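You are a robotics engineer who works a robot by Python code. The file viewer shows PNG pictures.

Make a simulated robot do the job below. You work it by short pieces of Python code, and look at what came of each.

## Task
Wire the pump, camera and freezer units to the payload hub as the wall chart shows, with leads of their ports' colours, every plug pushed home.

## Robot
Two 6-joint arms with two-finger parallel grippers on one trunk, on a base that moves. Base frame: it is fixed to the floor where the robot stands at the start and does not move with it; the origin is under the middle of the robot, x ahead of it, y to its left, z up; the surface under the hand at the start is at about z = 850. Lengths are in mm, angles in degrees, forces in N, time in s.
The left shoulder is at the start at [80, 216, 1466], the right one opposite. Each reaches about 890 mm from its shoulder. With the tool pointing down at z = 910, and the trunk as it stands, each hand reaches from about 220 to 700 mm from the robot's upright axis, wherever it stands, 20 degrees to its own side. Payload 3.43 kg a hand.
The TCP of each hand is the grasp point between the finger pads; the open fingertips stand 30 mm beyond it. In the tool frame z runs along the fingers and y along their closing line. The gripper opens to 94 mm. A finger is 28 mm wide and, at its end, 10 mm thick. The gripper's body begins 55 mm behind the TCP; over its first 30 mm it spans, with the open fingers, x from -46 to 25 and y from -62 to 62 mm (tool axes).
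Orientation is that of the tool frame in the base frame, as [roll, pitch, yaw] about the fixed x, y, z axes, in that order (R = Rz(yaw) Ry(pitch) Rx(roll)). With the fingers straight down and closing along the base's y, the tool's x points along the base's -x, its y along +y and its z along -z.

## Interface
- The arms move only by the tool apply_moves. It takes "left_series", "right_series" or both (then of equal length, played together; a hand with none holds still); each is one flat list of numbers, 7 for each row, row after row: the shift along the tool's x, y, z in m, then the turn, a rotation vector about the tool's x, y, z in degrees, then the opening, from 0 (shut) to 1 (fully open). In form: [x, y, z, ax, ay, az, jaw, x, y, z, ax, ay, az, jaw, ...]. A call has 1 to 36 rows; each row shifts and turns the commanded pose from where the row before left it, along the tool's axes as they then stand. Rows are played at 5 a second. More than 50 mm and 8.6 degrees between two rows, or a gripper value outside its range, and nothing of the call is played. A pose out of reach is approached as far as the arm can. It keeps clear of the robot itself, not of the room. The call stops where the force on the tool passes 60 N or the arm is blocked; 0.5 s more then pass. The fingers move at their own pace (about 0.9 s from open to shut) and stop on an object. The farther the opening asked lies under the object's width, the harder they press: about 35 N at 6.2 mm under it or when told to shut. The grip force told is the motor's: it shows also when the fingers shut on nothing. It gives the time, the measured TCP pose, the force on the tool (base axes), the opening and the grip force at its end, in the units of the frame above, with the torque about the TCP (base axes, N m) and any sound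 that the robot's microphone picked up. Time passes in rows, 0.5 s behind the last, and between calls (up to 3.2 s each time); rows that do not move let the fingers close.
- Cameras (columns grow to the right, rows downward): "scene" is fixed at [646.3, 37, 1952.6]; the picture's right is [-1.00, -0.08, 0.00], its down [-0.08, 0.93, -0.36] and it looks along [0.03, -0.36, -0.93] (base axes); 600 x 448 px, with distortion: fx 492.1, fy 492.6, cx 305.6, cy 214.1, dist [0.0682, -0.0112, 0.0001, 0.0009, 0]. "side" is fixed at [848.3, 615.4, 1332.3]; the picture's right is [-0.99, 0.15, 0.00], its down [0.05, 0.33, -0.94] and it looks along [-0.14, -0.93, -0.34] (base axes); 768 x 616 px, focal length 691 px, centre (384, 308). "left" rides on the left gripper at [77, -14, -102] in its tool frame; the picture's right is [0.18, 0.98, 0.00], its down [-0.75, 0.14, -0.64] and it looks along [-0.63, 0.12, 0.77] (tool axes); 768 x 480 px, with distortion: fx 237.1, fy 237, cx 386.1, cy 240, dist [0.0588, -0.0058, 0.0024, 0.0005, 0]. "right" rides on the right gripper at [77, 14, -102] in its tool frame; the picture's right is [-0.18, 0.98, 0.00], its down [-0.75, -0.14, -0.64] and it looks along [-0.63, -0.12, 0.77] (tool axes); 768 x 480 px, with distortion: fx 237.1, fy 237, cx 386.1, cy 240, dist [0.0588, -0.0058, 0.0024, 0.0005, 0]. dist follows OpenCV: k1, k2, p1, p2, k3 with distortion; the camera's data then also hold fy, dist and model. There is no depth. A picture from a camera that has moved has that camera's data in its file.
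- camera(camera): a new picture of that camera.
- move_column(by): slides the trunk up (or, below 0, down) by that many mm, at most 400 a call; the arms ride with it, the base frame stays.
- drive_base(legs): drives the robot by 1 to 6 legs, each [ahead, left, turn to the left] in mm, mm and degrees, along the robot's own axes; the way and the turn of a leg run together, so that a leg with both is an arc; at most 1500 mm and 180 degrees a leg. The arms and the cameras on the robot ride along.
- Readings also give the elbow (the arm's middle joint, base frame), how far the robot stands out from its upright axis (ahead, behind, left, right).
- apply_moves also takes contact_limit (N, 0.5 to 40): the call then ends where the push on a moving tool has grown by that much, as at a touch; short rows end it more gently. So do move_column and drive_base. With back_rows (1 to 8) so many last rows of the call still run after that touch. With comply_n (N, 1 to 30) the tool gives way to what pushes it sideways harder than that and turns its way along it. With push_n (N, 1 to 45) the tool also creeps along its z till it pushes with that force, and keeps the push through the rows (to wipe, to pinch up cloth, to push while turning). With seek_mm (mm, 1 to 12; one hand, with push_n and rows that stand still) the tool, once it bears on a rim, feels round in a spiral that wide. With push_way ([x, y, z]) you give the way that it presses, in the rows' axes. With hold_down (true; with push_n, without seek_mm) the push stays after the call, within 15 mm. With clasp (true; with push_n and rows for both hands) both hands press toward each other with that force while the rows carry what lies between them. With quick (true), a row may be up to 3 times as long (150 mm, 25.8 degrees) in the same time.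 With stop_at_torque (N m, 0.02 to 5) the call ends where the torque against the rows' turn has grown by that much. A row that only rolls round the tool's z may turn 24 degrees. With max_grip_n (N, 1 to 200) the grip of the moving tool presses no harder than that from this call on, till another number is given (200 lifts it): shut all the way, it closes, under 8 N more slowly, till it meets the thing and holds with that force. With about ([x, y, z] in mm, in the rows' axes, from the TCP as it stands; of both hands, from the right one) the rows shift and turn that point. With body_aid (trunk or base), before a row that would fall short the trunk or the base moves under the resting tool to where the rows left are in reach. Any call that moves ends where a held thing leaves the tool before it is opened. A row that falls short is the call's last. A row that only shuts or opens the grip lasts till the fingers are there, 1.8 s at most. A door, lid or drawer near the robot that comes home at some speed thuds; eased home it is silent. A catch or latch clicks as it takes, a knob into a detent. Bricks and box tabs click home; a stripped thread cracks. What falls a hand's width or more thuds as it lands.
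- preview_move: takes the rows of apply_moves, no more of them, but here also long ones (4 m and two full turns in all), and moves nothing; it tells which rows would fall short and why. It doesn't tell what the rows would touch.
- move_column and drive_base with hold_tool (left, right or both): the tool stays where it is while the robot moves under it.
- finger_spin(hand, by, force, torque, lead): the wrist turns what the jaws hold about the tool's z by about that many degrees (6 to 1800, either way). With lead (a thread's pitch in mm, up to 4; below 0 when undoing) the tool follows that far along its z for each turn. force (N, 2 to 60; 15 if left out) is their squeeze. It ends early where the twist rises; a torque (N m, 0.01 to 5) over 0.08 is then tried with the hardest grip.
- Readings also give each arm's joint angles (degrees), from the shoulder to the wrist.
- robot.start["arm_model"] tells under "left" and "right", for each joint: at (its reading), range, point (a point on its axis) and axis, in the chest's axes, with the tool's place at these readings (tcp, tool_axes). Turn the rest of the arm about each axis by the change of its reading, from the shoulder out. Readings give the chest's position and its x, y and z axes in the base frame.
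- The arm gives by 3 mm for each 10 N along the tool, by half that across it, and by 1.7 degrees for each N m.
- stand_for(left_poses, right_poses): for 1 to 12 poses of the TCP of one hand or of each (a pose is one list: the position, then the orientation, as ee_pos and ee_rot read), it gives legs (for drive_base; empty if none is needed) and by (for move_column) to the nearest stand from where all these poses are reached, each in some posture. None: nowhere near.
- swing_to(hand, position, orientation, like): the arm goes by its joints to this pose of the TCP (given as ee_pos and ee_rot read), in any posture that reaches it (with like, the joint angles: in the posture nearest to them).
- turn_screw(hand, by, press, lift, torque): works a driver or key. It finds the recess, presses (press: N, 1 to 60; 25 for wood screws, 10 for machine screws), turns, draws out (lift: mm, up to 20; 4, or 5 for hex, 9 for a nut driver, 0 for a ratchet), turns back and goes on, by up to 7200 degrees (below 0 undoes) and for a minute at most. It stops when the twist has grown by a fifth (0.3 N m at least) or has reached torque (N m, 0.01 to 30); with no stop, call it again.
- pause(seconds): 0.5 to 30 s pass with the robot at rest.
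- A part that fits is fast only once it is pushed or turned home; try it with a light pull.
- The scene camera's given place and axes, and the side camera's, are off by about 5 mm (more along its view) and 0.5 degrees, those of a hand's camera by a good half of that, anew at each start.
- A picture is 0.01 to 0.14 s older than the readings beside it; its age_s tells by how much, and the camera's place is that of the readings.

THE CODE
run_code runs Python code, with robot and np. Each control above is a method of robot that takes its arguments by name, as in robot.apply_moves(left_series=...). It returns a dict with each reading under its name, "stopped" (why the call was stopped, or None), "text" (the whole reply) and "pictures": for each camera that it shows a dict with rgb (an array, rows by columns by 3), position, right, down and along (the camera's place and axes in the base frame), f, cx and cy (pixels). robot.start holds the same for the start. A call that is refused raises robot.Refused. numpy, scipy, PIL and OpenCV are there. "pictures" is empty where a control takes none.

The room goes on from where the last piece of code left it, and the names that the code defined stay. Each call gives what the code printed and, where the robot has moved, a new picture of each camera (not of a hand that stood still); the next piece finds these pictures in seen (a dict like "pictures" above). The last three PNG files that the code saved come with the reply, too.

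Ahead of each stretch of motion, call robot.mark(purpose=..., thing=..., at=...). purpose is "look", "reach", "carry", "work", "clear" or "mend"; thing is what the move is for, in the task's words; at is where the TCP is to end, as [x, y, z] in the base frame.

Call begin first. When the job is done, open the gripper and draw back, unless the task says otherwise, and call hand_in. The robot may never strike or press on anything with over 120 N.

Request:
begin()

```text
The code runs in /workdir/runs/start0.
time: 0.0
left_ee_pos: [529.4, 49.9, 999.9]
left_ee_rot: [179.9, 0.0, 179.9]
left_force: [-0.1, -0.5, 0.8]
left_moment: [0.0, 0.0, 0.0]
left_finger_gap: 94.1
left_finger_force: 0.0
left_joint angles: [-20.1, 21.1, 0.0, 87.1, 0.0, -108.2, 20.1]
left_elbow: [234.7, 160.7, 1139.4]
right_ee_pos: [417.9, -328.8, 999.3]
right_ee_rot: [-180.0, 0.0, -180.0]
right_force: [-1.2, -0.4, 0.0]
right_moment: [-0.01, -0.03, 0.01]
right_finger_gap: 93.9
right_finger_force: 0.0
right_joint angles: [18.6, 2.5, 0.0, 112.3, 0.0, -114.9, -18.6]
right_elbow: [129.4, -234.7, 1106.7]
trunk travel left (down, up): [-797.0, 43.0]
robot x, y, heading: [-3.0, 1.0, -0.2]
stands out: [578.0, 332.0, 305.0, 392.0]
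chest position: [0.6, 0.2, 1465.9]
chest axes: [[1.0, 0.0, -0.0002], [0.0, 1.0, 0.0001], [0.0002, -0.0001, 1.0]]
at 0 s; pictures: scene, right, left, side
```

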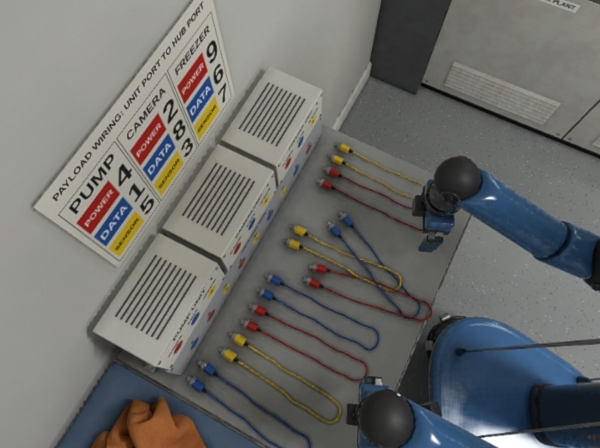

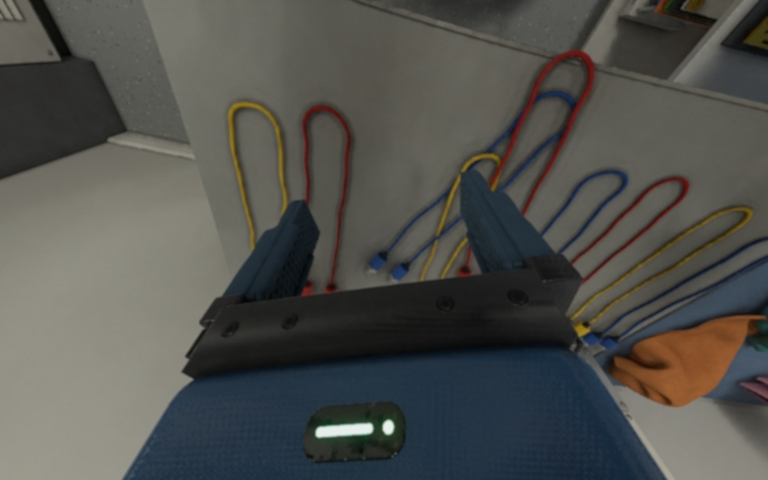

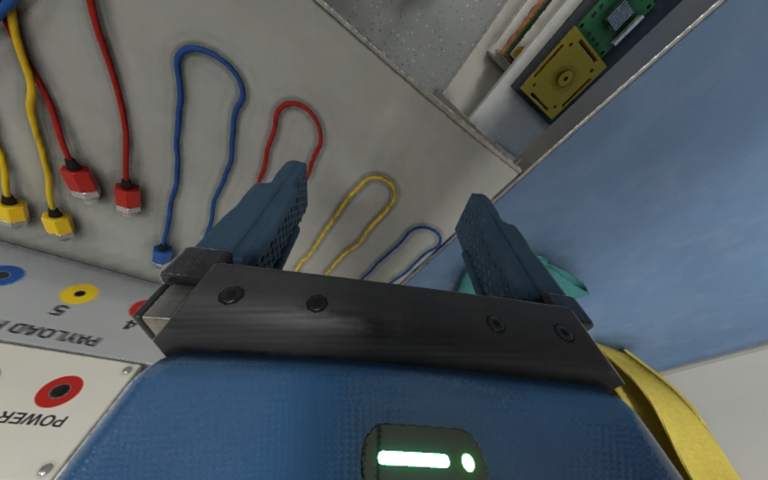

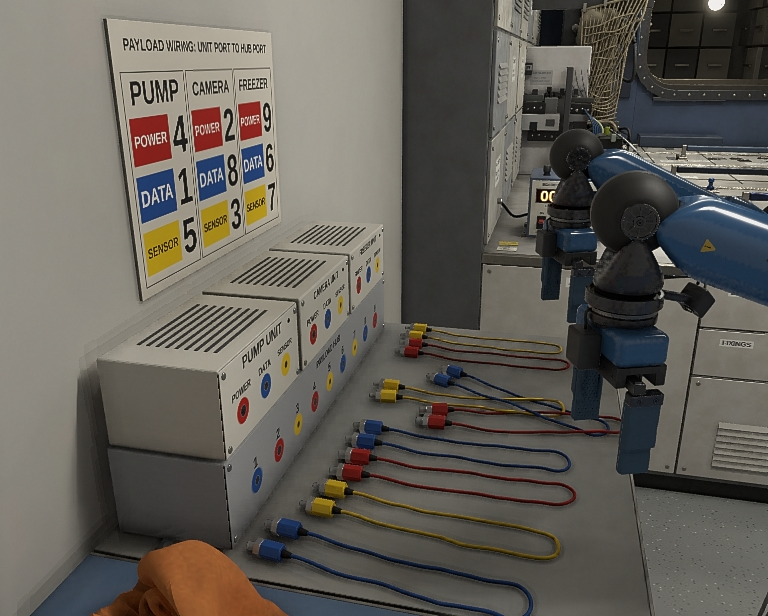

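```python
import cv2, json
from PIL import Image
S=robot.start
print(S.keys())
for k,v in S['pictures'].items():
    print(k,{a:b for a,b in v.items() if a!='rgb'}, v['rgb'].shape)
print(S['arm_model'])
print(S['text'])
def crop(p,box,s,name):
    im=Image.fromarray(p['rgb']).crop(box)
    im=im.resize((im.width*s,im.height*s),Image.LANCZOS); im.save(name)
P0=S['pictures']
crop(P0['side'],(90,200,430,600),3,'a.png')
crop(P0['scene'],(130,60,450,448),3,'b.png')
crop(P0['side'],(230,290,660,616),3,'c.png')
```

```text
dict_keys(['stopped', 'text', 'time', 'left_ee_pos', 'left_ee_rot', 'left_force', 'left_moment', 'left_finger_gap', 'left_finger_force', 'left_joint angles', 'left_elbow', 'right_ee_pos', 'right_ee_rot', 'right_force', 'right_moment', 'right_finger_gap', 'right_finger_force', 'right_joint angles', 'right_elbow', 'trunk travel left (down, up)', 'robot x, y, heading', 'stands out', 'chest position', 'chest axes', 'pictures', 'arm_model'])
scene {'position': array([ 646.3,   37. , 1952.6]), 'right': array([-0.9967, -0.0816,  0.    ]), 'down': array([-0.0762,  0.9301, -0.3593]), 'along': array([ 0.0293, -0.3581, -0.9332]), 'f': 492.1, 'cx': 305.6, 'cy': 214.1, 'fy': 492.6, 'dist': array([ 0.0682, -0.0112,  0.0001,  0.0009,  0.    ]), 'model': 'radial', 'age_s': 0.071} (448, 600, 3)
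right {'position': array([ 340.6, -316.3, 1100.9]), 'right': array([0.1848, 0.9828, 0.001 ]), 'down': array([ 0.7538, -0.1424,  0.6415]), 'along': array([ 0.6306, -0.1176, -0.7672]), 'f': 237.1, 'cx': 386.1, 'cy': 240.0, 'fy': 237.0, 'dist': array([ 0.0588, -0.0058,  0.0024,  0.0005,  0.    ]), 'model': 'radial', 'age_s': 0.086} (480, 768, 3)
left {'position': array([ 450.9,   35.7, 1099. ]), 'right': array([-1.858e-01,  9.826e-01,  5.000e-04]), 'down': array([0.7532, 0.1421, 0.6422]), 'along': array([ 0.631 ,  0.1197, -0.7664]), 'f': 237.1, 'cx': 386.1, 'cy': 240.0, 'fy': 237.0, 'dist': array([ 0.0588, -0.0058,  0.0024,  0.0005,  0.    ]), 'model': 'radial', 'age_s': 0.065} (480, 768, 3)
side {'position': array([ 848.3,  615.4, 1332.3]), 'right': array([-0.9882,  0.1532,  0.    ]), 'down': array([ 0.0519,  0.3349, -0.9408]), 'along': array([-0.1441, -0.9297, -0.3389]), 'f': 690.9, 'cx': 384.0, 'cy': 308.0, 'age_s': 0.075} (616, 768, 3)
{'left': {'at': [-20.14, 21.14, 0.0, 87.09, 0.0, -108.23, 20.14], 'range': [[-107.0, 107.0], [-66.0, 124.0], [0.0, 0.0], [2.0, 147.0], [-164.0, 164.0], [-115.0, 115.0], [-172.0, 172.0]], 'point': [[79.7, 215.7, 102.1], [79.7, 215.7, 0.2], [116.5, 202.2, -101.2], [234.9, 158.8, -324.5], [336.4, 121.6, -327.8], [528.9, 50.9, -260.2], [528.9, 50.9, -330.2]], 'axis': [[-0.0002, 0.0001, 1.0], [-0.3444, -0.9388, 0.0], [0.0, 0.0, 0.0], [-0.3444, -0.9388, 0.0], [-0.8916, 0.3271, -0.313], [-0.3444, -0.9388, -0.0001], [-0.0002, 0.0, 1.0]], 'slides': [False, False, False, False, False, False, False], 'tcp': [528.9, 50.9, -465.2], 'tool_axes': [[-1.0, 0.0, -0.0002], [0.0, 1.0, 0.0], [0.0002, 0.0, -1.0]]}, 'right': {'at': [18.61, 2.53, 0.0, 112.33, 0.0, -114.86, -18.62], 'range': [[-107.0, 107.0], [-66.0, 124.0], [0.0, 0.0], [2.0, 147.0], [-164.0, 164.0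], [-115.0, 115.0], [-172.0, 172.0]], 'point': [[79.7, -215.5, 102.1], [79.7, -215.5, 0.2], [84.3, -217.1, -108.4], [130.0, -232.5, -360.2], [232.1, -266.9, -351.0], [417.8, -329.4, -260.2], [417.8, -329.4, -330.2]], 'axis': [[0.0002, -0.0001, -1.0], [-0.3191, -0.9477, 0.0], [0.0, 0.0, 0.0], [-0.3191, -0.9477, 0.0], [0.8598, -0.2895, 0.4206], [-0.3191, -0.9477, 0.0001], [0.0002, -0.0001, -1.0]], 'slides': [False, False, False, False, False, False, False], 'tcp': [417.8, -329.4, -465.2], 'tool_axes': [[-1.0, -0.0001, -0.0002], [-0.0001, 1.0, -0.0001], [0.0002, -0.0001, -1.0]]}}
time: 0.0
left_ee_pos: [529.4, 49.9, 999.9]
left_ee_rot: [179.9, 0.0, 179.9]
left_force: [-0.1, -0.5, 0.8]
left_moment: [0.0, 0.0, 0.0]
left_finger_gap: 94.1
left_finger_force: 0.0
left_joint angles: [-20.1, 21.1, 0.0, 87.1, 0.0, -108.2, 20.1]
left_elbow: [234.7, 160.7, 1139.4]
right_ee_pos: [417.9, -328.8, 999.3]
right_ee_rot: [-180.0, 0.0, -180.0]
right_force: [-1.2, -0.4, 0.0]
right_moment: [-0.01, -0.03, 0.01]
right_finger_gap: 93.9
right_finger_force: 0.0
right_joint angles: [18.6, 2.5, 0.0, 112.3, 0.0, -114.9, -18.6]
right_elbow: [129.4, -234.7, 1106.7]
trunk travel left (down, up): [-797.0, 43.0]
robot x, y, heading: [-3.0, 1.0, -0.2]
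stands out: [578.0, 332.0, 305.0, 392.0]
chest position: [0.6, 0.2, 1465.9]
chest axes: [[1.0, 0.0, -0.0002], [0.0, 1.0, 0.0001], [0.0002, -0.0001, 1.0]]
at 0 s; pictures: a.png, b.png, c.png
```

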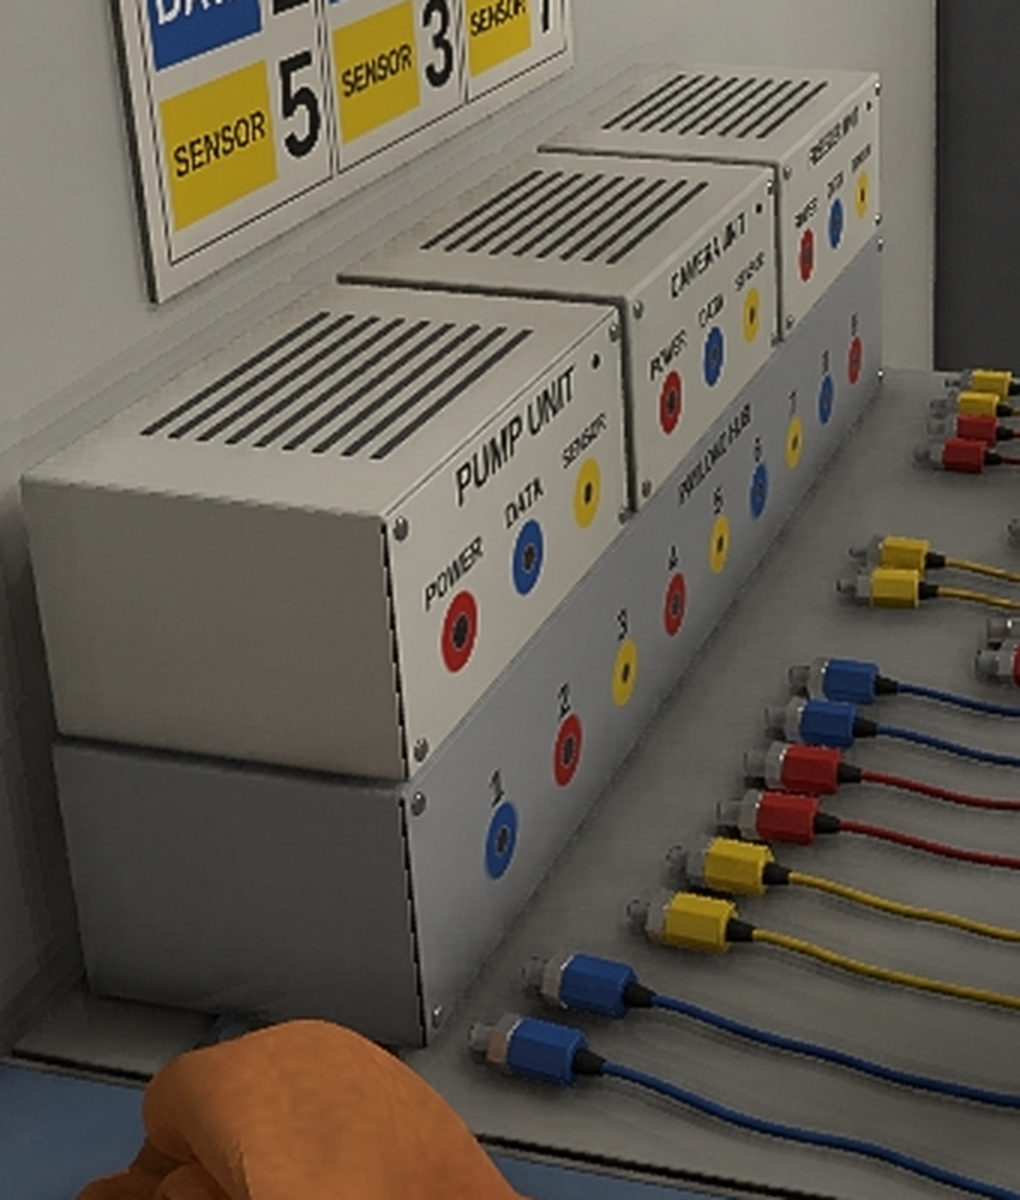

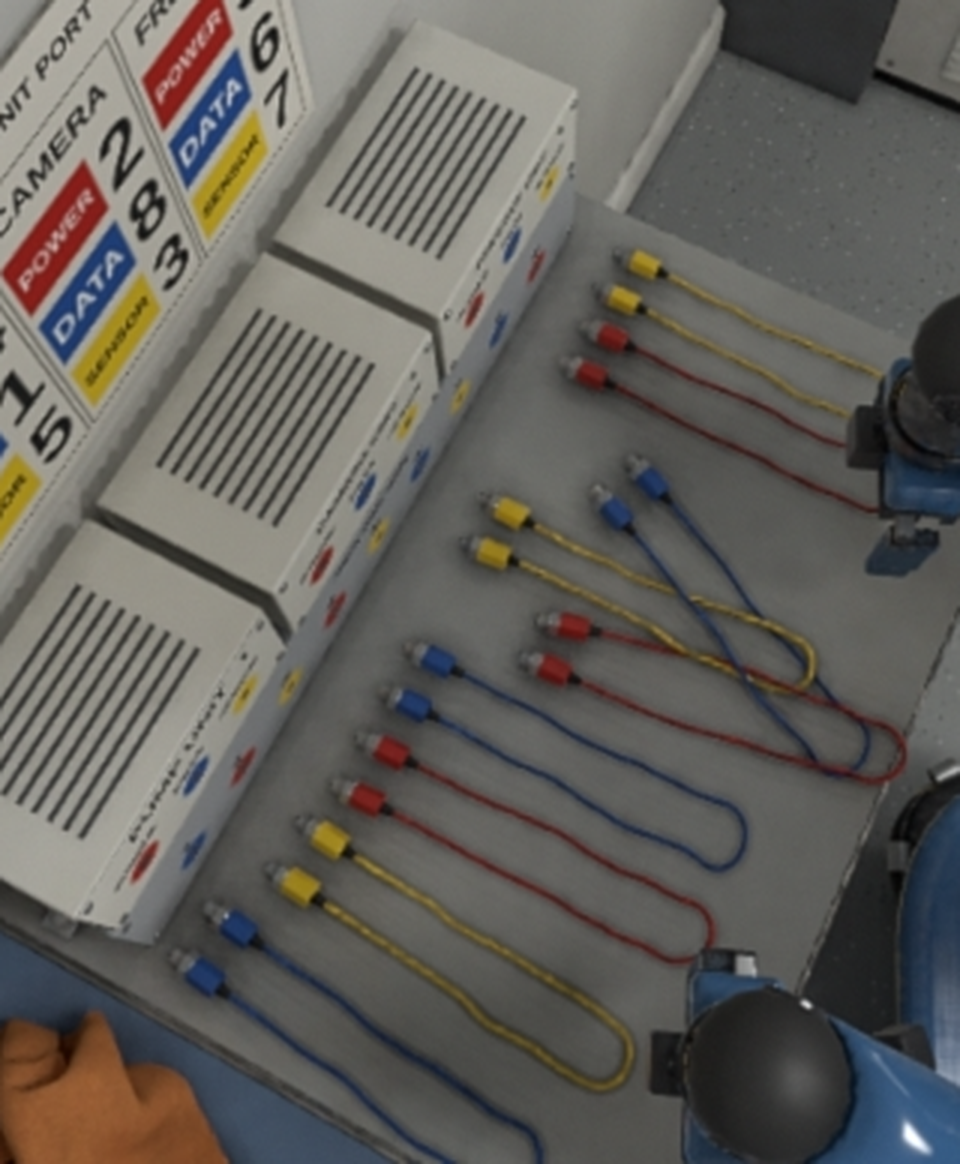

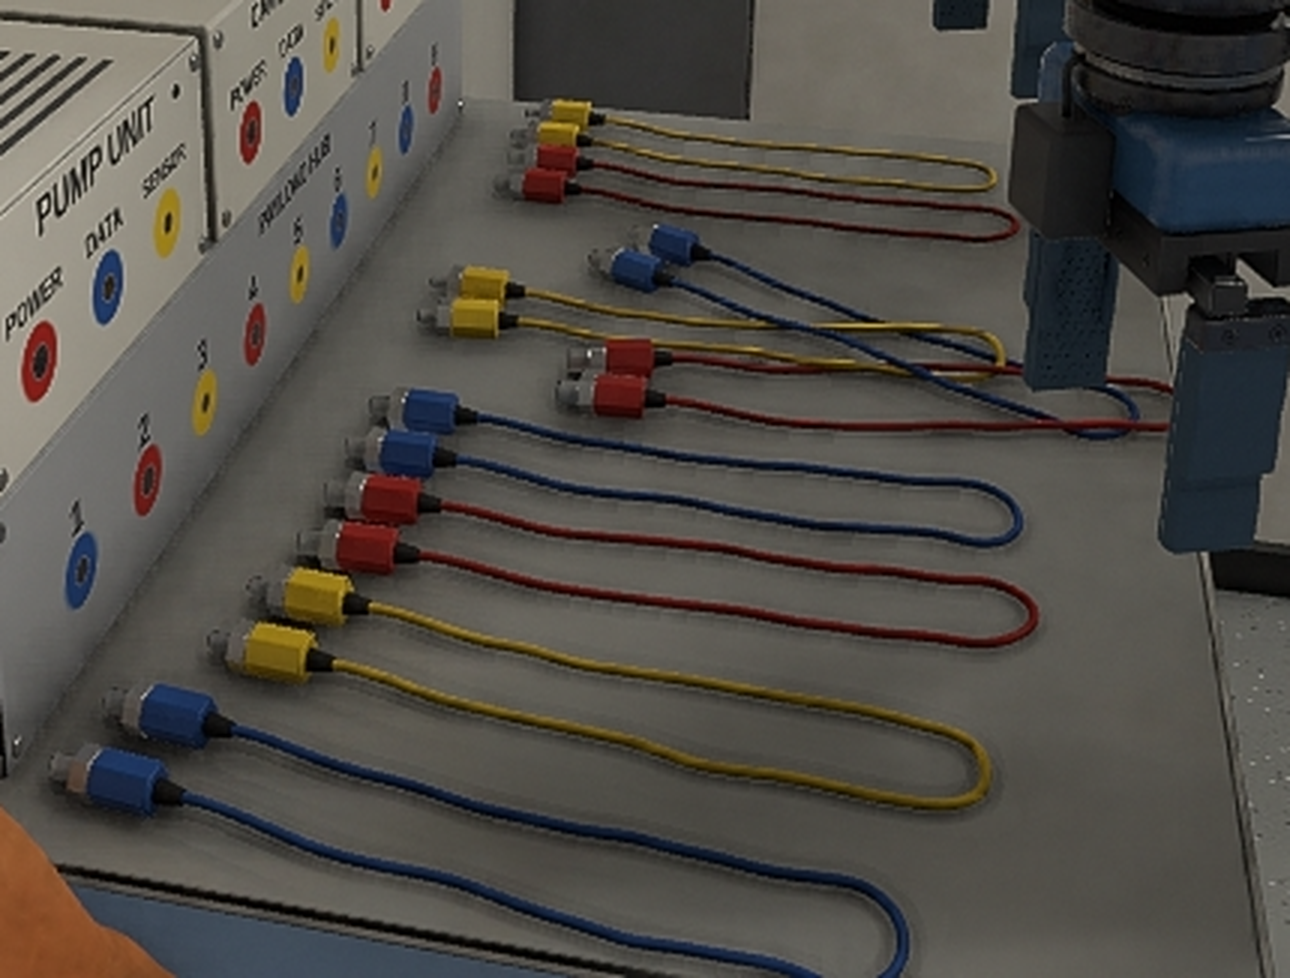

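```python
from scipy.spatial.transform import Rotation as Rot
from scipy.optimize import least_squares
def KD(p):
    K=np.array([[p['f'],0,p['cx']],[0,p.get('fy',p['f']),p['cy']],[0,0,1.]])
    d=np.array(p.get('dist',np.zeros(5)),float)
    return K,d
def camR(p):
    R=np.array([p['right'],p['down'],p['along']],float)
    U,_,Vt=np.linalg.svd(R); return U@Vt
def ray(p,uv):
    K,d=KD(p)
    n=cv2.undistortPointsIter(np.array([[uv]],float),K,d,None,None,(3,50,1e-9))[0,0]
    v=camR(p).T@np.array([n[0],n[1],1]); return np.array(p['position'],float),v/np.linalg.norm(v)
def proj(p,X):
    K,d=KD(p); X=np.atleast_2d(np.array(X,float))
    Xc=(X-p['position'])@camR(p).T
    uv,_=cv2.projectPoints(Xc,np.zeros(3),np.zeros(3),K,d); return uv[:,0,:]
def tri(obs):
    A=np.zeros((3,3));b=np.zeros(3);rs=[]
    for p,uv in obs:
        o,v=ray(p,uv);M=np.eye(3)-np.outer(v,v);A+=M;b+=M@o;rs.append((o,M))
    X=np.linalg.solve(A,b)
    return X,[float(np.linalg.norm(M@(X-o))) for o,M in rs]
def onz(p,uv,z):
    o,v=ray(p,uv);return o+v*(z-o[2])/v[2]
np.set_printoptions(precision=1,suppress=True,linewidth=160)
def unc(uv,box,s): return ((uv[0]+.5)/s-.5+box[0],(uv[1]+.5)/s-.5+box[1])
sa=lambda u,v:unc((u,v),(90,200),3)
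sb=lambda u,v:unc((u,v),(130,60),3)
sc=lambda u,v:unc((u,v),(230,290),3)
pts={'h1':((501,840),(193,851)),'h2':((567,750),(243,768)),'h3':((624,672),(289,687)),'h4':((675,604),(335,609)),'h5':((719,545),(378,536)),'h6':((759,490),(420,465)),'h7':((795,442),(460,397)),'h8':((826,399),(498,330)),'h9':((855,360),(535,266)),
'pP':((459,631),(145,861)),'pD':((528,557),(195,776)),'pS':((587,493),(244,694)),'cP':((671,403),(321,565)),'cD':((713,356),(364,492)),'cS':((751,315),(406,422)),'fP':((807,255),(473,310)),'fD':((836,223),(512,245)),'fS':((862,194),(549,183))}
T={}
for k,(a,b) in pts.items():
    T[k],e=tri([(P0['side'],sa(*a)),(P0['scene'],sb(*b))]);print(k,T[k],np.round(e,1))
pl={'A1':((125,782),(204,975)),'A2':((178,716),(236,926)),'B1':((278,652),(298,885)),'B2':((318,596),(328,838)),'C1':((366,546),(365,798)),'C2':((391,498),(390,751)),'D1':((408,452),(412,703)),'D2':((431,411),(435,660)),'E1':((620,395),(552,669)),'E2':((630,357),(572,626)),'F1':((475,318),(491,553)),'F2':((484,284),(511,512)),'G1':((635,270),(615,512)),'G2':((673,244),(650,481)),'H1':((544,185),(590,374)),'H2':((555,158),(611,337)),'I1':((558,136),(624,298)),'I2':((572,112),(645,264))}
for k,(a,b) in pl.items():
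    T[k],e=tri([(P0['side'],sc(*a)),(P0['scene'],sb(*b))]);print(k,T[k],np.round(e,1))
```

```text
h1 [888.4 -64.1 887.6] [0.5 0.5]
h2 [ 862.9 -123.2  888.2] [0.2 0.2]
h3 [ 838.2 -183.4  888.3] [0.6 0.6]
h4 [ 812.6 -244.2  887.8] [0.6 0.6]
h5 [ 787.6 -303.5  887.6] [0.6 0.6]
h6 [ 762.  -363.   888.6] [0.5 0.5]
h7 [ 736.7 -422.2  889. ] [0.6 0.6]
h8 [ 712.  -482.8  888.8] [0.8 0.8]
h9 [ 686.9 -542.5  888.9] [1. 1.]
pP [895.9 -46.7 985.2] [0.2 0.2]
pD [ 872.8 -101.1  985.9] [0.4 0.4]
pS [ 849.6 -156.3  985.8] [0.3 0.3]
cP [ 810.8 -248.3  985.9] [0.5 0.5]
cD [ 787.9 -303.   986.6] [0.6 0.6]
cS [ 764.6 -357.7  986.7] [0.6 0.6]
fP [ 725.6 -449.4  987. ] [0.6 0.6]
fD [ 702.1 -505.2  987.1] [0.4 0.4]
fS [ 679.  -560.   987.5] [0.2 0.2]
A1 [874.3  14.5 852.4] [0.8 0.8]
A2 [856.3 -19.  852.6] [1.8 1.8]
B1 [817.2 -49.7 853.6] [1.1 1.1]
B2 [799.6 -83.4 853.9] [1.6 1.6]
C1 [ 776.7 -113.5  855.1] [1.2 1.2]
C2 [ 762.4 -148.7  854.8] [1.4 1.4]
D1 [ 750.2 -185.5  854.6] [1.3 1.3]
D2 [ 735.8 -219.1  855.2] [2. 2.]
E1 [ 647.  -219.1  855.9] [2.1 2.1]
E2 [ 634.3 -253.3  856.7] [2.1 2.1]
F1 [ 701.3 -306.5  856.1] [2. 2.]
F2 [ 689.8 -341.3  857. ] [0.8 0.8]
G1 [ 608.2 -348.4  855.7] [1. 1.]
G2 [ 581.4 -376.2  856.1] [1.8 1.8]
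H1 [ 635.1 -464.9  856.4] [1.6 1.6]
H2 [ 621.  -498.9  858.3] [0.7 0.7]
I1 [ 612.1 -536.   857. ] [1. 1.]
I2 [ 596.8 -567.8  859.4] [0.9 0.9]
at 0 s; pictures: none, as the robot has not moved
```

```python
H=np.array([T['h%d'%i] for i in range(1,10)]+[T[k] for k in ['pP','pD','pS','cP','cD','cS','fP','fD','fS']])
c=H[:,:2].mean(0);u=np.linalg.svd(H[:,:2]-c)[2][0]; u=u*np.sign(u[1])
eS=np.array([u[0],u[1],0]);eN=np.array([u[1],-u[0],0]);O=np.array([*T['h5'][:2],0])
print('yaw',np.degrees(np.arctan2(eN[1],eN[0])))
def sd(X): X=np.array(X)-O; return np.array([X@eS,-X@eN,X[2]])
def W(s,d,z): return O+s*eS-d*eN+np.array([0,0,z])
for k in T: print(k,sd(T[k]))
print('robot',sd([0,0,0]))
for uv in [(398,388),(420,338),(447,275),(325,125),(420,165),(112,361)]: print('table',uv,sd(onz(P0['scene'],uv,845)))
for uv in [(428,350),(445,318),(432,410)]:
    for z in (150,300): print('base',uv,z,onz(P0['scene'],uv,z),sd(onz(P0['scene'],uv,z)))
print('unit top',[sd(tri([(P0['side'],sa(*a)),(P0['scene'],sb(*b))])[0]) for a,b in [((385,516),(75,918)),((880,72),(577,88)),((625,297),(272,597))]])
crop(P0['left'],(0,130,260,420),4,'a.png')
crop(P0['right'],(330,30,640,310),4,'b.png')
crop(P0['side'],(520,110,768,490),3,'c.png')
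```

```text
yaw -22.88074866622707
h1 [259.7   0.2 887.6]
h2 [195.3   0.7 888.2]
h3 [130.3   0.1 888.3]
h4 [ 64.3   0.  887.8]
h5 [  0.    0.  887.6]
h6 [-64.7   0.4 888.6]
h7 [-129.1    0.7  889. ]
h8 [-194.6   -0.1  888.8]
h9 [-259.3   -0.2  888.9]
pP [278.7   0.1 985.2]
pD [219.6   0.2 985.9]
pS [159.7   0.1 985.8]
cP [ 59.9   0.1 985.9]
cD [  0.6  -0.  986.6]
cS [-58.9   0.1 986.7]
fP [-158.6    0.4  987. ]
fD [-219.1    0.3  987.1]
fS [-278.6    0.3  987.5]
A1 [326.7  43.7 852.4]
A2 [288.8  47.4 852.6]
B1 [245.3  71.4 853.6]
B2 [207.4  74.5 853.9]
C1 [170.8  83.8 855.1]
C2 [132.8  83.4 854.8]
D1 [ 94.2  80.3 854.6]
D2 [ 57.6  80.5 855.2]
E1 [ 23.1 162.3 855.9]
E2 [-13.4 160.8 856.7]
F1 [-36.4  78.4 856.1]
F2 [-72.9  75.4 857. ]
G1 [-111.1  147.8  855.7]
G2 [-147.1  161.7  856.1]
H1 [-208.    77.7  856.4]
H2 [-244.8   77.5  858.3]
I1 [-282.5   71.2  857. ]
I2 [-317.7   73.   859.4]
robot [-26.6 843.6   0. ]
table (398, 388) [137.9 418.6 845. ]
table (420, 338) [ 21.8 420.5 845. ]
table (447, 275) [-136.7  420.8  845. ]
table (325, 125) [-361.1   -4.4  845. ]
table (420, 165) [-367.7  257.6  845. ]
table (112, 361) [ 369.7 -146.   845. ]
base (428, 350) 150 [ 232.2 -179.8  150. ] [-102.   559.8  150. ]
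base (428, 350) 300 [ 266.6 -161.7  300. ] [-72.  535.1 300. ]
base (445, 318) 150 [ 170.1 -296.5  150. ] [-233.6  571.7  150. ]
base (445, 318) 300 [ 209.7 -268.7  300. ] [-192.7  545.9  300. ]
base (432, 410) 150 [222.3  13.  150. ] [ 71.8 643.8 150. ]
base (432, 410) 300 [257.6  15.  300. ] [ 87.4 612.1 300. ]
unit top [array([ 322.4,   -0.7, 1049.3]), array([-322. ,    0.1, 1051.9]), array([ 106. ,   -0. , 1051.1])]
at 0 s; pictures: a.png, b.png, c.png
```

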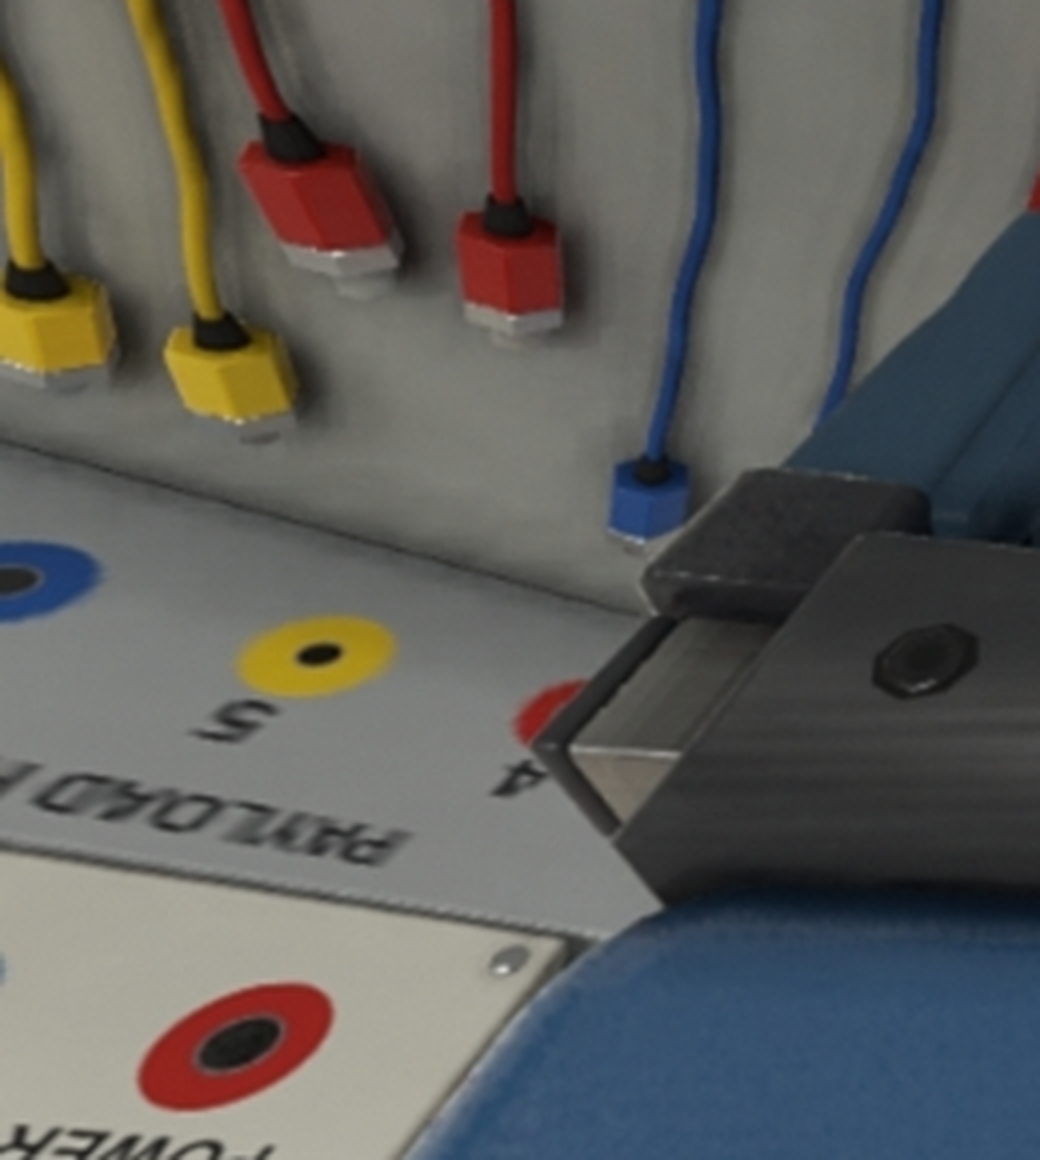

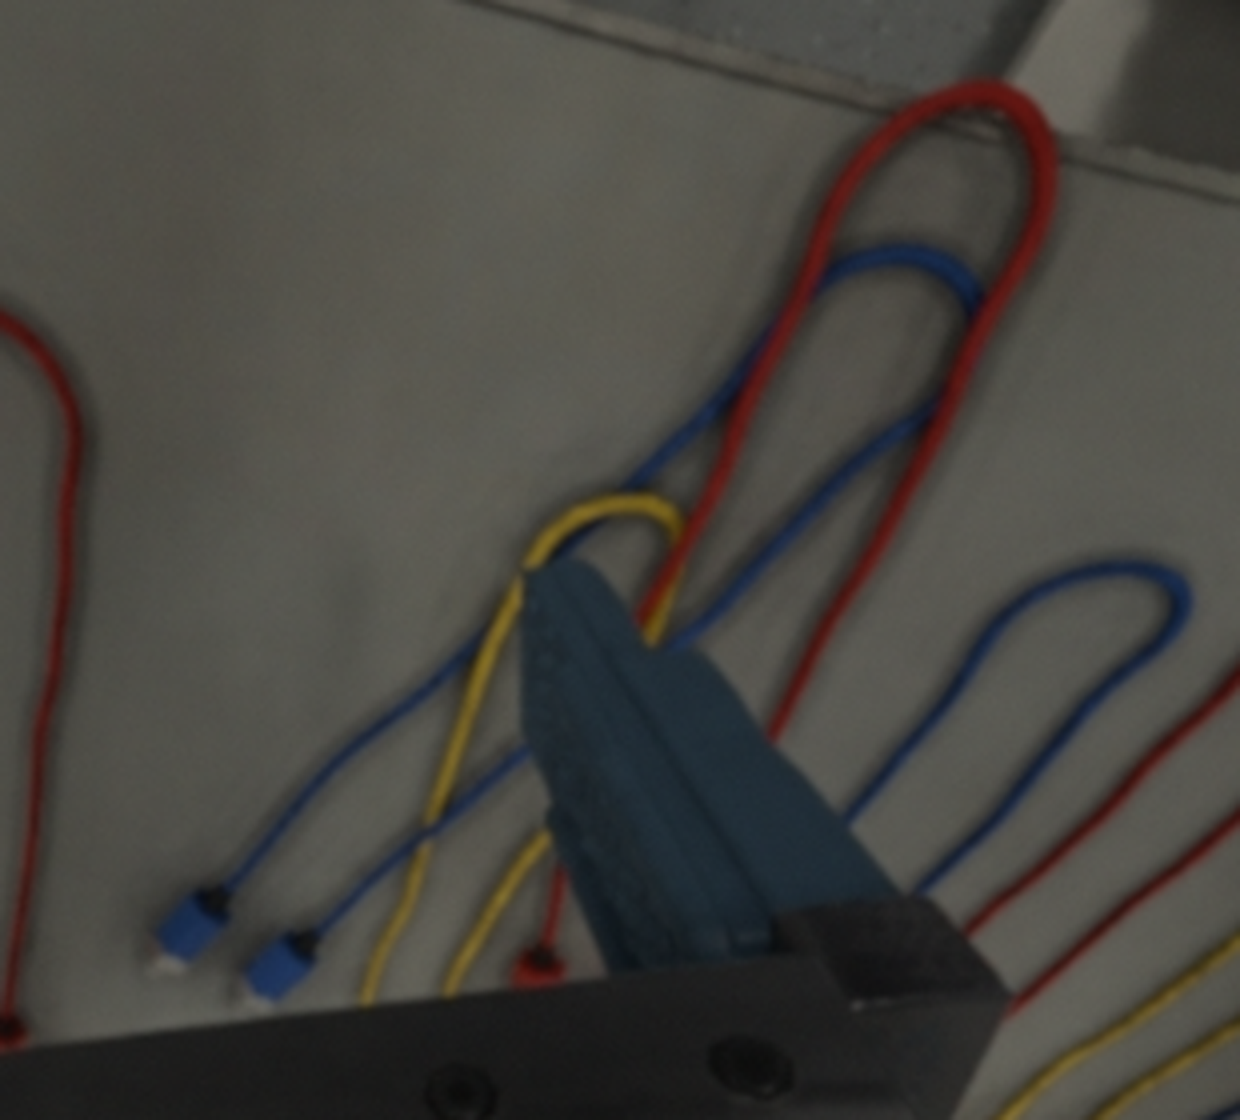

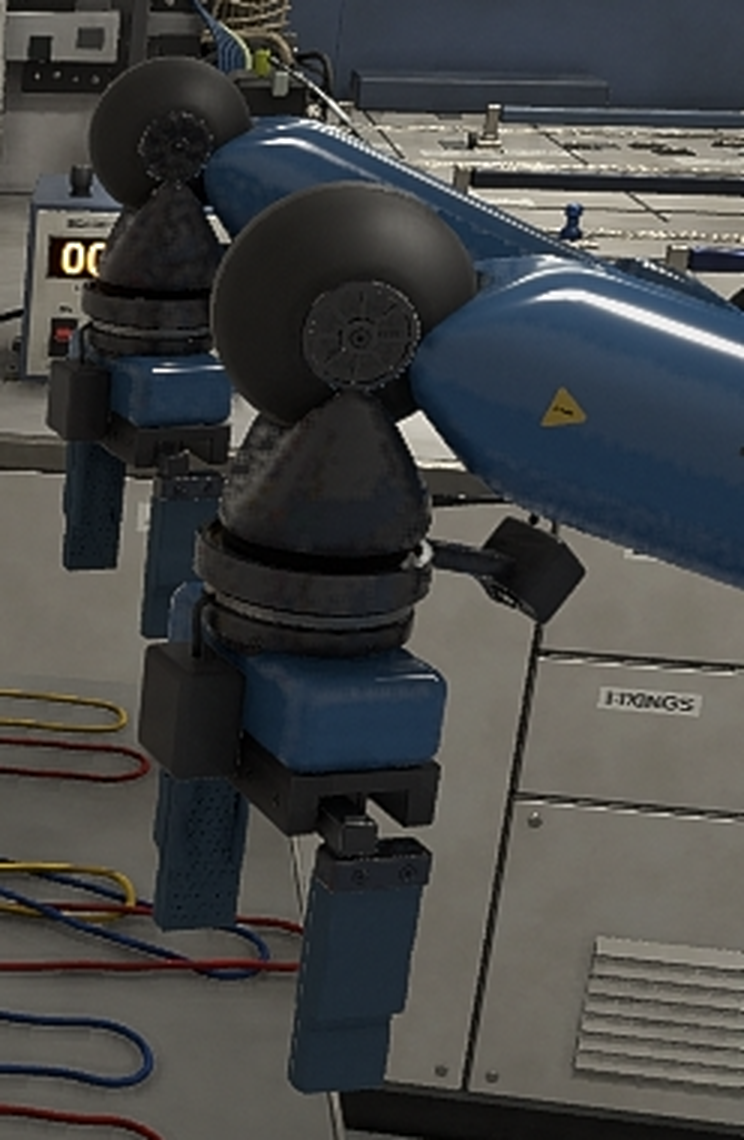

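```python
AM=S['arm_model']
def fk(h,q,full=False):
    m=AM[h];R=np.eye(3);t=np.zeros(3);pts=[]
    for i in range(7):
        p=np.array(m['point'][i]);pts.append(R@p+t)
        a=np.array(m['axis'][i])
        if np.linalg.norm(a)<.5: continue
        Ri=Rot.from_rotvec(a/np.linalg.norm(a)*np.radians(q[i]-m['at'][i])).as_matrix()
        t=t+R@(p-Ri@p);R=R@Ri
    X=R@np.array(m['tcp'])+t;Rt=R@np.array(m['tool_axes']).T
    return (X,Rt,pts) if full else (X,Rt)
IDX=[0,1,3,4,5,6]
def ik(h,X,R,q0=None):
    m=AM[h];q=np.array(m['at'] if q0 is None else q0,float);rg=np.array(m['range'])[IDX]
    def f(v):
        qq=q.copy();qq[IDX]=v;x,r=fk(h,qq)
        return np.r_[x-X,200*Rot.from_matrix(r@R.T).as_rotvec()]
    r=least_squares(f,np.clip(q[IDX],rg[:,0]+.1,rg[:,1]-.1),bounds=(rg[:,0],rg[:,1]));q[IDX]=r.x
    return q,np.linalg.norm(r.fun)
def Rtool(yaw,th):
    return (Rot.from_euler('z',yaw,degrees=True)*Rot.from_euler('y',-th,degrees=True)).as_matrix()@np.diag([-1,1,-1.])
print(np.round(Rtool(0,30),2).tolist())
for D,dz in [(770,-150),(770,-220),(750,-200)]:
  print('stand',D,dz)
  for s,d,z in [(327,58,880),(260,37,912),(280,37,1010),(0,37,912),(-65,37,912),(-65,90,880),(-130,37,912),(-130,37,1010),(20,175,880),(150,250,1000)]:
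    X=np.array([D-d,s,z-1466-dz]);q,e=ik('left',X,Rtool(0,30));pts=fk('left',q,True)[2]
    print((s,d,z),q,round(e,1),'elbow d,z',round(D-pts[3][0]),round(pts[3][2]+1466+dz))
```

```text
[[-0.87, 0.0, 0.5], [0.0, 1.0, 0.0], [-0.5, 0.0, -0.87]]
stand 770 -150
(327, 58, 880) [ 11.9  31.9   0.   70.    6.2 -72.6 -12.2] 0.0 elbow d,z 472 1028
(260, 37, 912) [  4.6  34.7   0.   71.    2.4 -75.8  -4.6] 0.0 elbow d,z 454 1039
(280, 37, 1010) [  6.7  39.8   0.   80.    3.3 -90.   -5.8] 0.0 elbow d,z 431 1062
(0, 37, 912) [-21.4  42.5   0.   56.9 -11.1 -71.5  22.3] 0.0 elbow d,z 437 1074
(-65, 37, 912) [-27.   49.3   0.   44.  -14.3 -66.8  29.6] 0.0 elbow d,z 424 1108
(-65, 90, 880) [-29.4  37.9   0.   59.6 -15.  -71.4  30.9] 0.0 elbow d,z 471 1053
(-130, 37, 912) [-32.1  64.8   0.   12.5 -19.4 -52.2  40.5] 3.7 elbow d,z 399 1196
(-130, 37, 1010) [-32.1  59.6   0.   41.1 -15.9 -75.2  32.7] 0.0 elbow d,z 410 1165
(20, 175, 880) [-25.4  17.8   0.   92.4 -12.5 -82.9  23.9] 0.0 elbow d,z 558 982
(150, 250, 1000) [ -11.    10.7    0.   127.2   -5.8 -108.2    7.7] 0.0 elbow d,z 589 967
stand 770 -220
(327, 58, 880) [ 11.9  34.3   0.   78.7   5.9 -83.6 -11. ] 0.0 elbow d,z 461 967
(260, 37, 912) [  4.6  37.8   0.   78.4   2.3 -86.3  -4.1] 0.0 elbow d,z 440 982
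(280, 37, 1010) [  6.7  45.3   0.   83.4   3.4 -98.9  -5.3] 0.0 elbow d,z 408 1018
(0, 37, 912) [-21.4  44.6   0.   65.7 -10.6 -82.2  20.2] 0.0 elbow d,z 429 1014
(-65, 37, 912) [-27.   50.1   0.   55.  -13.4 -78.2  26.6] 0.0 elbow d,z 421 1042
(-65, 90, 880) [-29.4  39.5   0.   69.4 -14.3 -82.4  28. ] 0.0 elbow d,z 465 990
(-130, 37, 912) [-32.1  59.3   0.   36.7 -16.4 -70.7  34.1] 0.0 elbow d,z 410 1093
(-130, 37, 1010) [-32.1  62.8   0.   47.2 -15.5 -84.2  30.1] 0.0 elbow d,z 403 1113
(20, 175, 880) [-25.4  21.5   0.  100.2 -12.4 -94.   21.4] 0.0 elbow d,z 539 922
(150, 250, 1000) [ -11.1   16.6    0.   132.2   -6.5 -115.     6.5] 16.8 elbow d,z 554 909
stand 750 -200
(327, 58, 880) [ 12.3  30.1   0.   82.1   6.2 -82.9 -11.5] 0.0 elbow d,z 461 971
(260, 37, 912) [  4.8  33.5   0.   82.4   2.4 -86.   -4.3] 0.0 elbow d,z 440 984
(280, 37, 1010) [  6.9  40.8   0.   88.3   3.5 -99.2  -5.4] 0.0 elbow d,z 407 1016
(0, 37, 912) [-22.1  40.2   0.   70.2 -10.9 -82.4  20.8] 0.0 elbow d,z 427 1013
(-65, 37, 912) [-27.9  45.6   0.   60.2 -13.8 -79.   27.3] 0.0 elbow d,z 419 1039
(-65, 90, 880) [-30.4  35.6   0.   72.7 -14.8 -82.1  29. ] 0.0 elbow d,z 462 993
(-130, 37, 912) [-33.1  53.6   0.   44.5 -16.6 -73.   34.4] 0.0 elbow d,z 407 1081
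(-130, 37, 1010) [-33.1  57.4   0.   54.7 -15.9 -86.4  30.4] 0.0 elbow d,z 398 1102
(20, 175, 880) [-26.5  17.6   0.  102.2 -12.9 -92.4  22.8] 0.0 elbow d,z 541 932
(150, 250, 1000) [ -11.7   12.6    0.   134.6   -6.7 -115.     7.1] 10.6 elbow d,z 557 921
at 0 s; pictures: none, as the robot has not moved
```

```python
import random, math
apx={'B':sb(630,1075),'C':sb(712,945),'D':sb(743,850),'E':sb(903,755),'F':sb(812,680),'G':sb(860,768)}
APX={k:sd(onz(P0['scene'],v,848))[:2] for k,v in apx.items()}
APX['A']=sd(onz(P0['side'],sc(905,945),848))[:2];APX['H']=sd(onz(P0['side'],sc(1017,222),848))[:2];APX['I']=sd(onz(P0['side'],sc(995,177),848))[:2]
print(APX)
PORT={'h%d'%i:(325-65*i,0) for i in range(1,10)}
PORT.update(pP=(280,1),pD=(220,1),pS=(160,1),cP=(60,1),cD=(0,1),cS=(-60,1),fP=(-160,1),fD=(-220,1),fS=(-280,1))
PAIRS={'red':[('pP','h4'),('cP','h2'),('fP','h9')],'blue':[('pD','h1'),('cD','h8'),('fD','h6')],'yel':[('pS','h5'),('cS','h3'),('fS','h7')]}
LEADS={'red':'CEH','blue':'ADG','yel':'BFI'}
PP={k:tuple(sd(T[k])[:2]) for k in pl}
LEN={L:sum(math.dist((PP[L+i][0],PP[L+i][1]+22),APX[L]) for i in '12') for L in 'ABCDEFGHI'}
print({k:round(v) for k,v in LEN.items()})
def evalplan(plan,verbose=False):
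    end={k:(PP[k][0],PP[k][1]+22,-1) for k in PP};ap={k:tuple(v) for k,v in APX.items()};filled={};cost=0
    def anchor(e): return (e[0],e[1]) if e[2]<0 else (e[0],62 if e[2]==0 else 70)
    for plug,port in plan:
        s,d=PP[plug];c=0;why=[]
        for k,e in end.items():
            if k==plug: continue
            if e[2]<0:
                if k[0]==plug[0] or end[k[0]+('1' if k[1]=='2' else '2')][2]<0: continue
            a=anchor(e);b=ap[k[0]]
            def sat(dd):
                if dd<=a[1]: return a[0] if (e[2]>=0) else None
                if dd>b[1]: return None
                return a[0]+(b[0]-a[0])*(dd-a[1])/max(b[1]-a[1],1)
            ss=[x-s for x in (sat(d-15),sat(d),sat(d+15)) if x is not None]
            if not ss: continue
            m=0 if min(ss)*max(ss)<0 else min(abs(x) for x in ss)
            cc=0
            if m<11: cc=6
            elif m<20: cc=2
            elif m<29: cc=.8
            if e[2]==1 and d<130:
                m2=min(abs(x-s) for x in (sat(d),sat(d+30),sat(d+60)) if x is not None)
                if m2<58: cc+=1.0
            if cc: c+=cc;why.append((k,round(m),cc))
        ps,up=PORT[port]
        if not up:
            for q in filled:
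                if PORT[q][1]:
                    if abs(PORT[q][0]-ps)<68: c+=50
                    elif min(s,ps)-50<PORT[q][0]<max(s,ps)+50: c+=1.5;why.append(('pass',q))
                    elif abs(PORT[q][0]-ps)<90: c+=.3
        if min(s,ps)<-115 and max(s,ps)>115: c+=10
        c+=abs(ps-s)/250
        filled[port]=plug;end[plug]=(ps,48,up)
        L=plug[0];a1=anchor(end[L+'1']);a2=anchor(end[L+'2']);x,y=ap[L]
        def ln(a,e,x,y): return math.sqrt((a[0]-x)**2+(a[1]-y)**2+(0,40,135)[e[2]+1]**2)+(0,14,25)[e[2]+1]
        for it in range(60):
            if ln(a1,end[L+'1'],x,y)+ln(a2,end[L+'2'],x,y)<=LEN[L]+5: break
            a=anchor(end[plug]);n=math.hypot(a[0]-x,a[1]-y)+1e-6;x+=6*(a[0]-x)/n;y+=6*(a[1]-y)/n
        ap[L]=(x,y);cost+=c
        if verbose: print(plug,port,round(c,1),why,'apex',round(x),round(y))
    return cost
def mk(asg,flip,order):
    m={}
    for col in LEADS:
        for L,pr in zip(LEADS[col],asg[col]):
            m[L+'1'],m[L+'2']=pr if flip[L] else pr[::-1]
    return [(k,m[k]) for k in order]
import time
res=[];t0=time.time()
while time.time()-t0<45:
    asg={c:list(PAIRS[c]) for c in PAIRS};flip={L:random.random()<.5 for L in 'ABCDEFGHI'};order=list(PP);random.shuffle(order)
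    order=[k for k,p in sorted(mk(asg,flip,order),key=lambda x:PORT[x[1]][1])]
    cur=evalplan(mk(asg,flip,order));best=(cur,mk(asg,flip,order));N=5000
    for it in range(N):
        a2={c:list(v) for c,v in asg.items()};f2=dict(flip);o2=list(order);r=random.random()
        if r<.12:
            c_=random.choice(list(PAIRS));i,j=random.sample(range(3),2);a2[c_][i],a2[c_][j]=a2[c_][j],a2[c_][i]
        elif r<.3:
            L=random.choice('ABCDEFGHI');f2[L]=not f2[L];i,j=o2.index(L+'1'),o2.index(L+'2');o2[i],o2[j]=o2[j],o2[i]
        else: o2.insert(random.randrange(18),o2.pop(random.randrange(18)))
        p=mk(a2,f2,o2);c2=evalplan(p)
        if c2<cur or random.random()<math.exp((cur-c2)/(2.0*(1-it/N)+.03)): asg,flip,order,cur=a2,f2,o2,c2
        if cur<best[0]: best=(cur,p)
    res.append(best)
res.sort(key=lambda x:x[0]);print(len(res),[round(r[0],1) for r in res])
for r in res[:3]: print('---',r[0]);evalplan(r[1],True)
```

```text
{'B': array([246.9, 335.1]), 'C': array([144.8, 349.9]), 'D': array([ 75.4, 342.6]), 'E': array([-41.8, 418.8]), 'F': array([-62.2, 337.3]), 'G': array([-18.2, 394.5]), 'A': array([333.5, 310.2]), 'H': array([-240.5,  344.8]), 'I': array([-303.6,  332.2])}
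{'A': 489, 'B': 484, 'C': 490, 'D': 482, 'E': 481, 'F': 478, 'G': 490, 'H': 493, 'I': 477}
6 [np.float64(17.5), np.float64(20.5), np.float64(22.0), np.float64(22.9), np.float64(25.7), np.float64(26.6)]
--- 17.455870131697736
I1 h7 0.6 [] apex -274 287
F2 h5 0.3 [] apex -56 308
G1 h6 0.2 [] apex -27 335
D2 h8 1.0 [] apex 0 265
E1 h4 1.0 [('D1', 28, 0.8)] apex -21 350
D1 cD 0.4 [] apex 0 211
H2 h9 0.1 [] apex -243 315
C2 cP 0.3 [] apex 127 292
H1 fP 2.2 [('D2', 14, 2)] apex -225 264
B2 h3 0.6 [] apex 233 302
C1 h2 0.9 [('B2', 25, 0.8)] apex 138 258
F1 pS 2.6 [('D1', 36, 1.0), ('G1', 24, 0.8)] apex 9 237
B1 cS 1.2 [] apex 134 224
G2 fD 0.3 [] apex -90 248
I2 fS 0.2 [] apex -276 233
A2 h1 0.1 [] apex 328 293
A1 pD 0.4 [] apex 310 255
E2 pP 5.2 [('D1', 14, 2), ('F2', 18, 2)] apex 111 227
--- 20.529223920828336
B2 h5 0.8 [] apex 191 273
C2 h2 0.2 [] apex 150 320
F2 h3 0.8 [] apex -28 288
G1 h6 0.2 [] apex -27 335
I1 h7 0.6 [] apex -274 287
D2 h8 1.8 [('B2', 27, 0.8)] apex 0 265
H2 h9 0.1 [] apex -243 315
I2 fS 0.2 [] apex -276 233
E1 h4 1.8 [('D1', 28, 0.8), ('F2', 26, 0.8)] apex -21 350
D1 cD 2.4 [('F2', 13, 2)] apex 0 211
H1 fP 2.2 [('D2', 14, 2)] apex -225 264
F1 cS 1.9 [('D1', 36, 1.0), ('G1', 24, 0.8)] apex -37 223
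G2 fD 0.3 [] apex -90 248
C1 cP 2.4 [('C2', 18, 2)] apex 128 258
B1 pS 0.3 [] apex 183 219
A2 h1 0.1 [] apex 328 293
A1 pD 0.4 [] apex 310 255
E2 pP 4.0 [('D1', 14, 2), ('F2', 25, 0.8)] apex 111 227
--- 21.98011397263773
G2 h8 0.2 [] apex -52 331
C2 h2 0.2 [] apex 150 320
B1 h3 0.5 [] apex 233 302
A2 h1 0.1 [] apex 328 293
E2 pP 1.2 [] apex 72 295
I1 h7 0.6 [] apex -274 287
F2 h5 0.3 [] apex -56 308
H2 h9 0.1 [] apex -243 315
D2 h6 0.5 [] apex 54 300
E1 h4 0.2 [] apex 70 211
I2 fS 0.2 [] apex -276 233
G1 cD 0.4 [] apex -32 231
H1 fP 2.2 [('G2', 14, 2)] apex -225 264
D1 fD 2.1 [('E1', 28, 0.8)] apex -38 223
C1 cP 4.2 [('B1', 25, 0.8), ('C2', 18, 2), ('E2', 66, 1.0)] apex 128 258
F1 pS 2.6 [('D2', 23, 0.8), ('G1', 32, 1.0)] apex 9 237
B2 cS 5.1 [('C2', 12, 2), ('E2', 44, 1.0), ('F1', 47, 1.0)] apex 134 224
A1 pD 1.4 [('E2', 47, 1.0)] apex 310 255
at 0 s; pictures: none, as the robot has not moved
```

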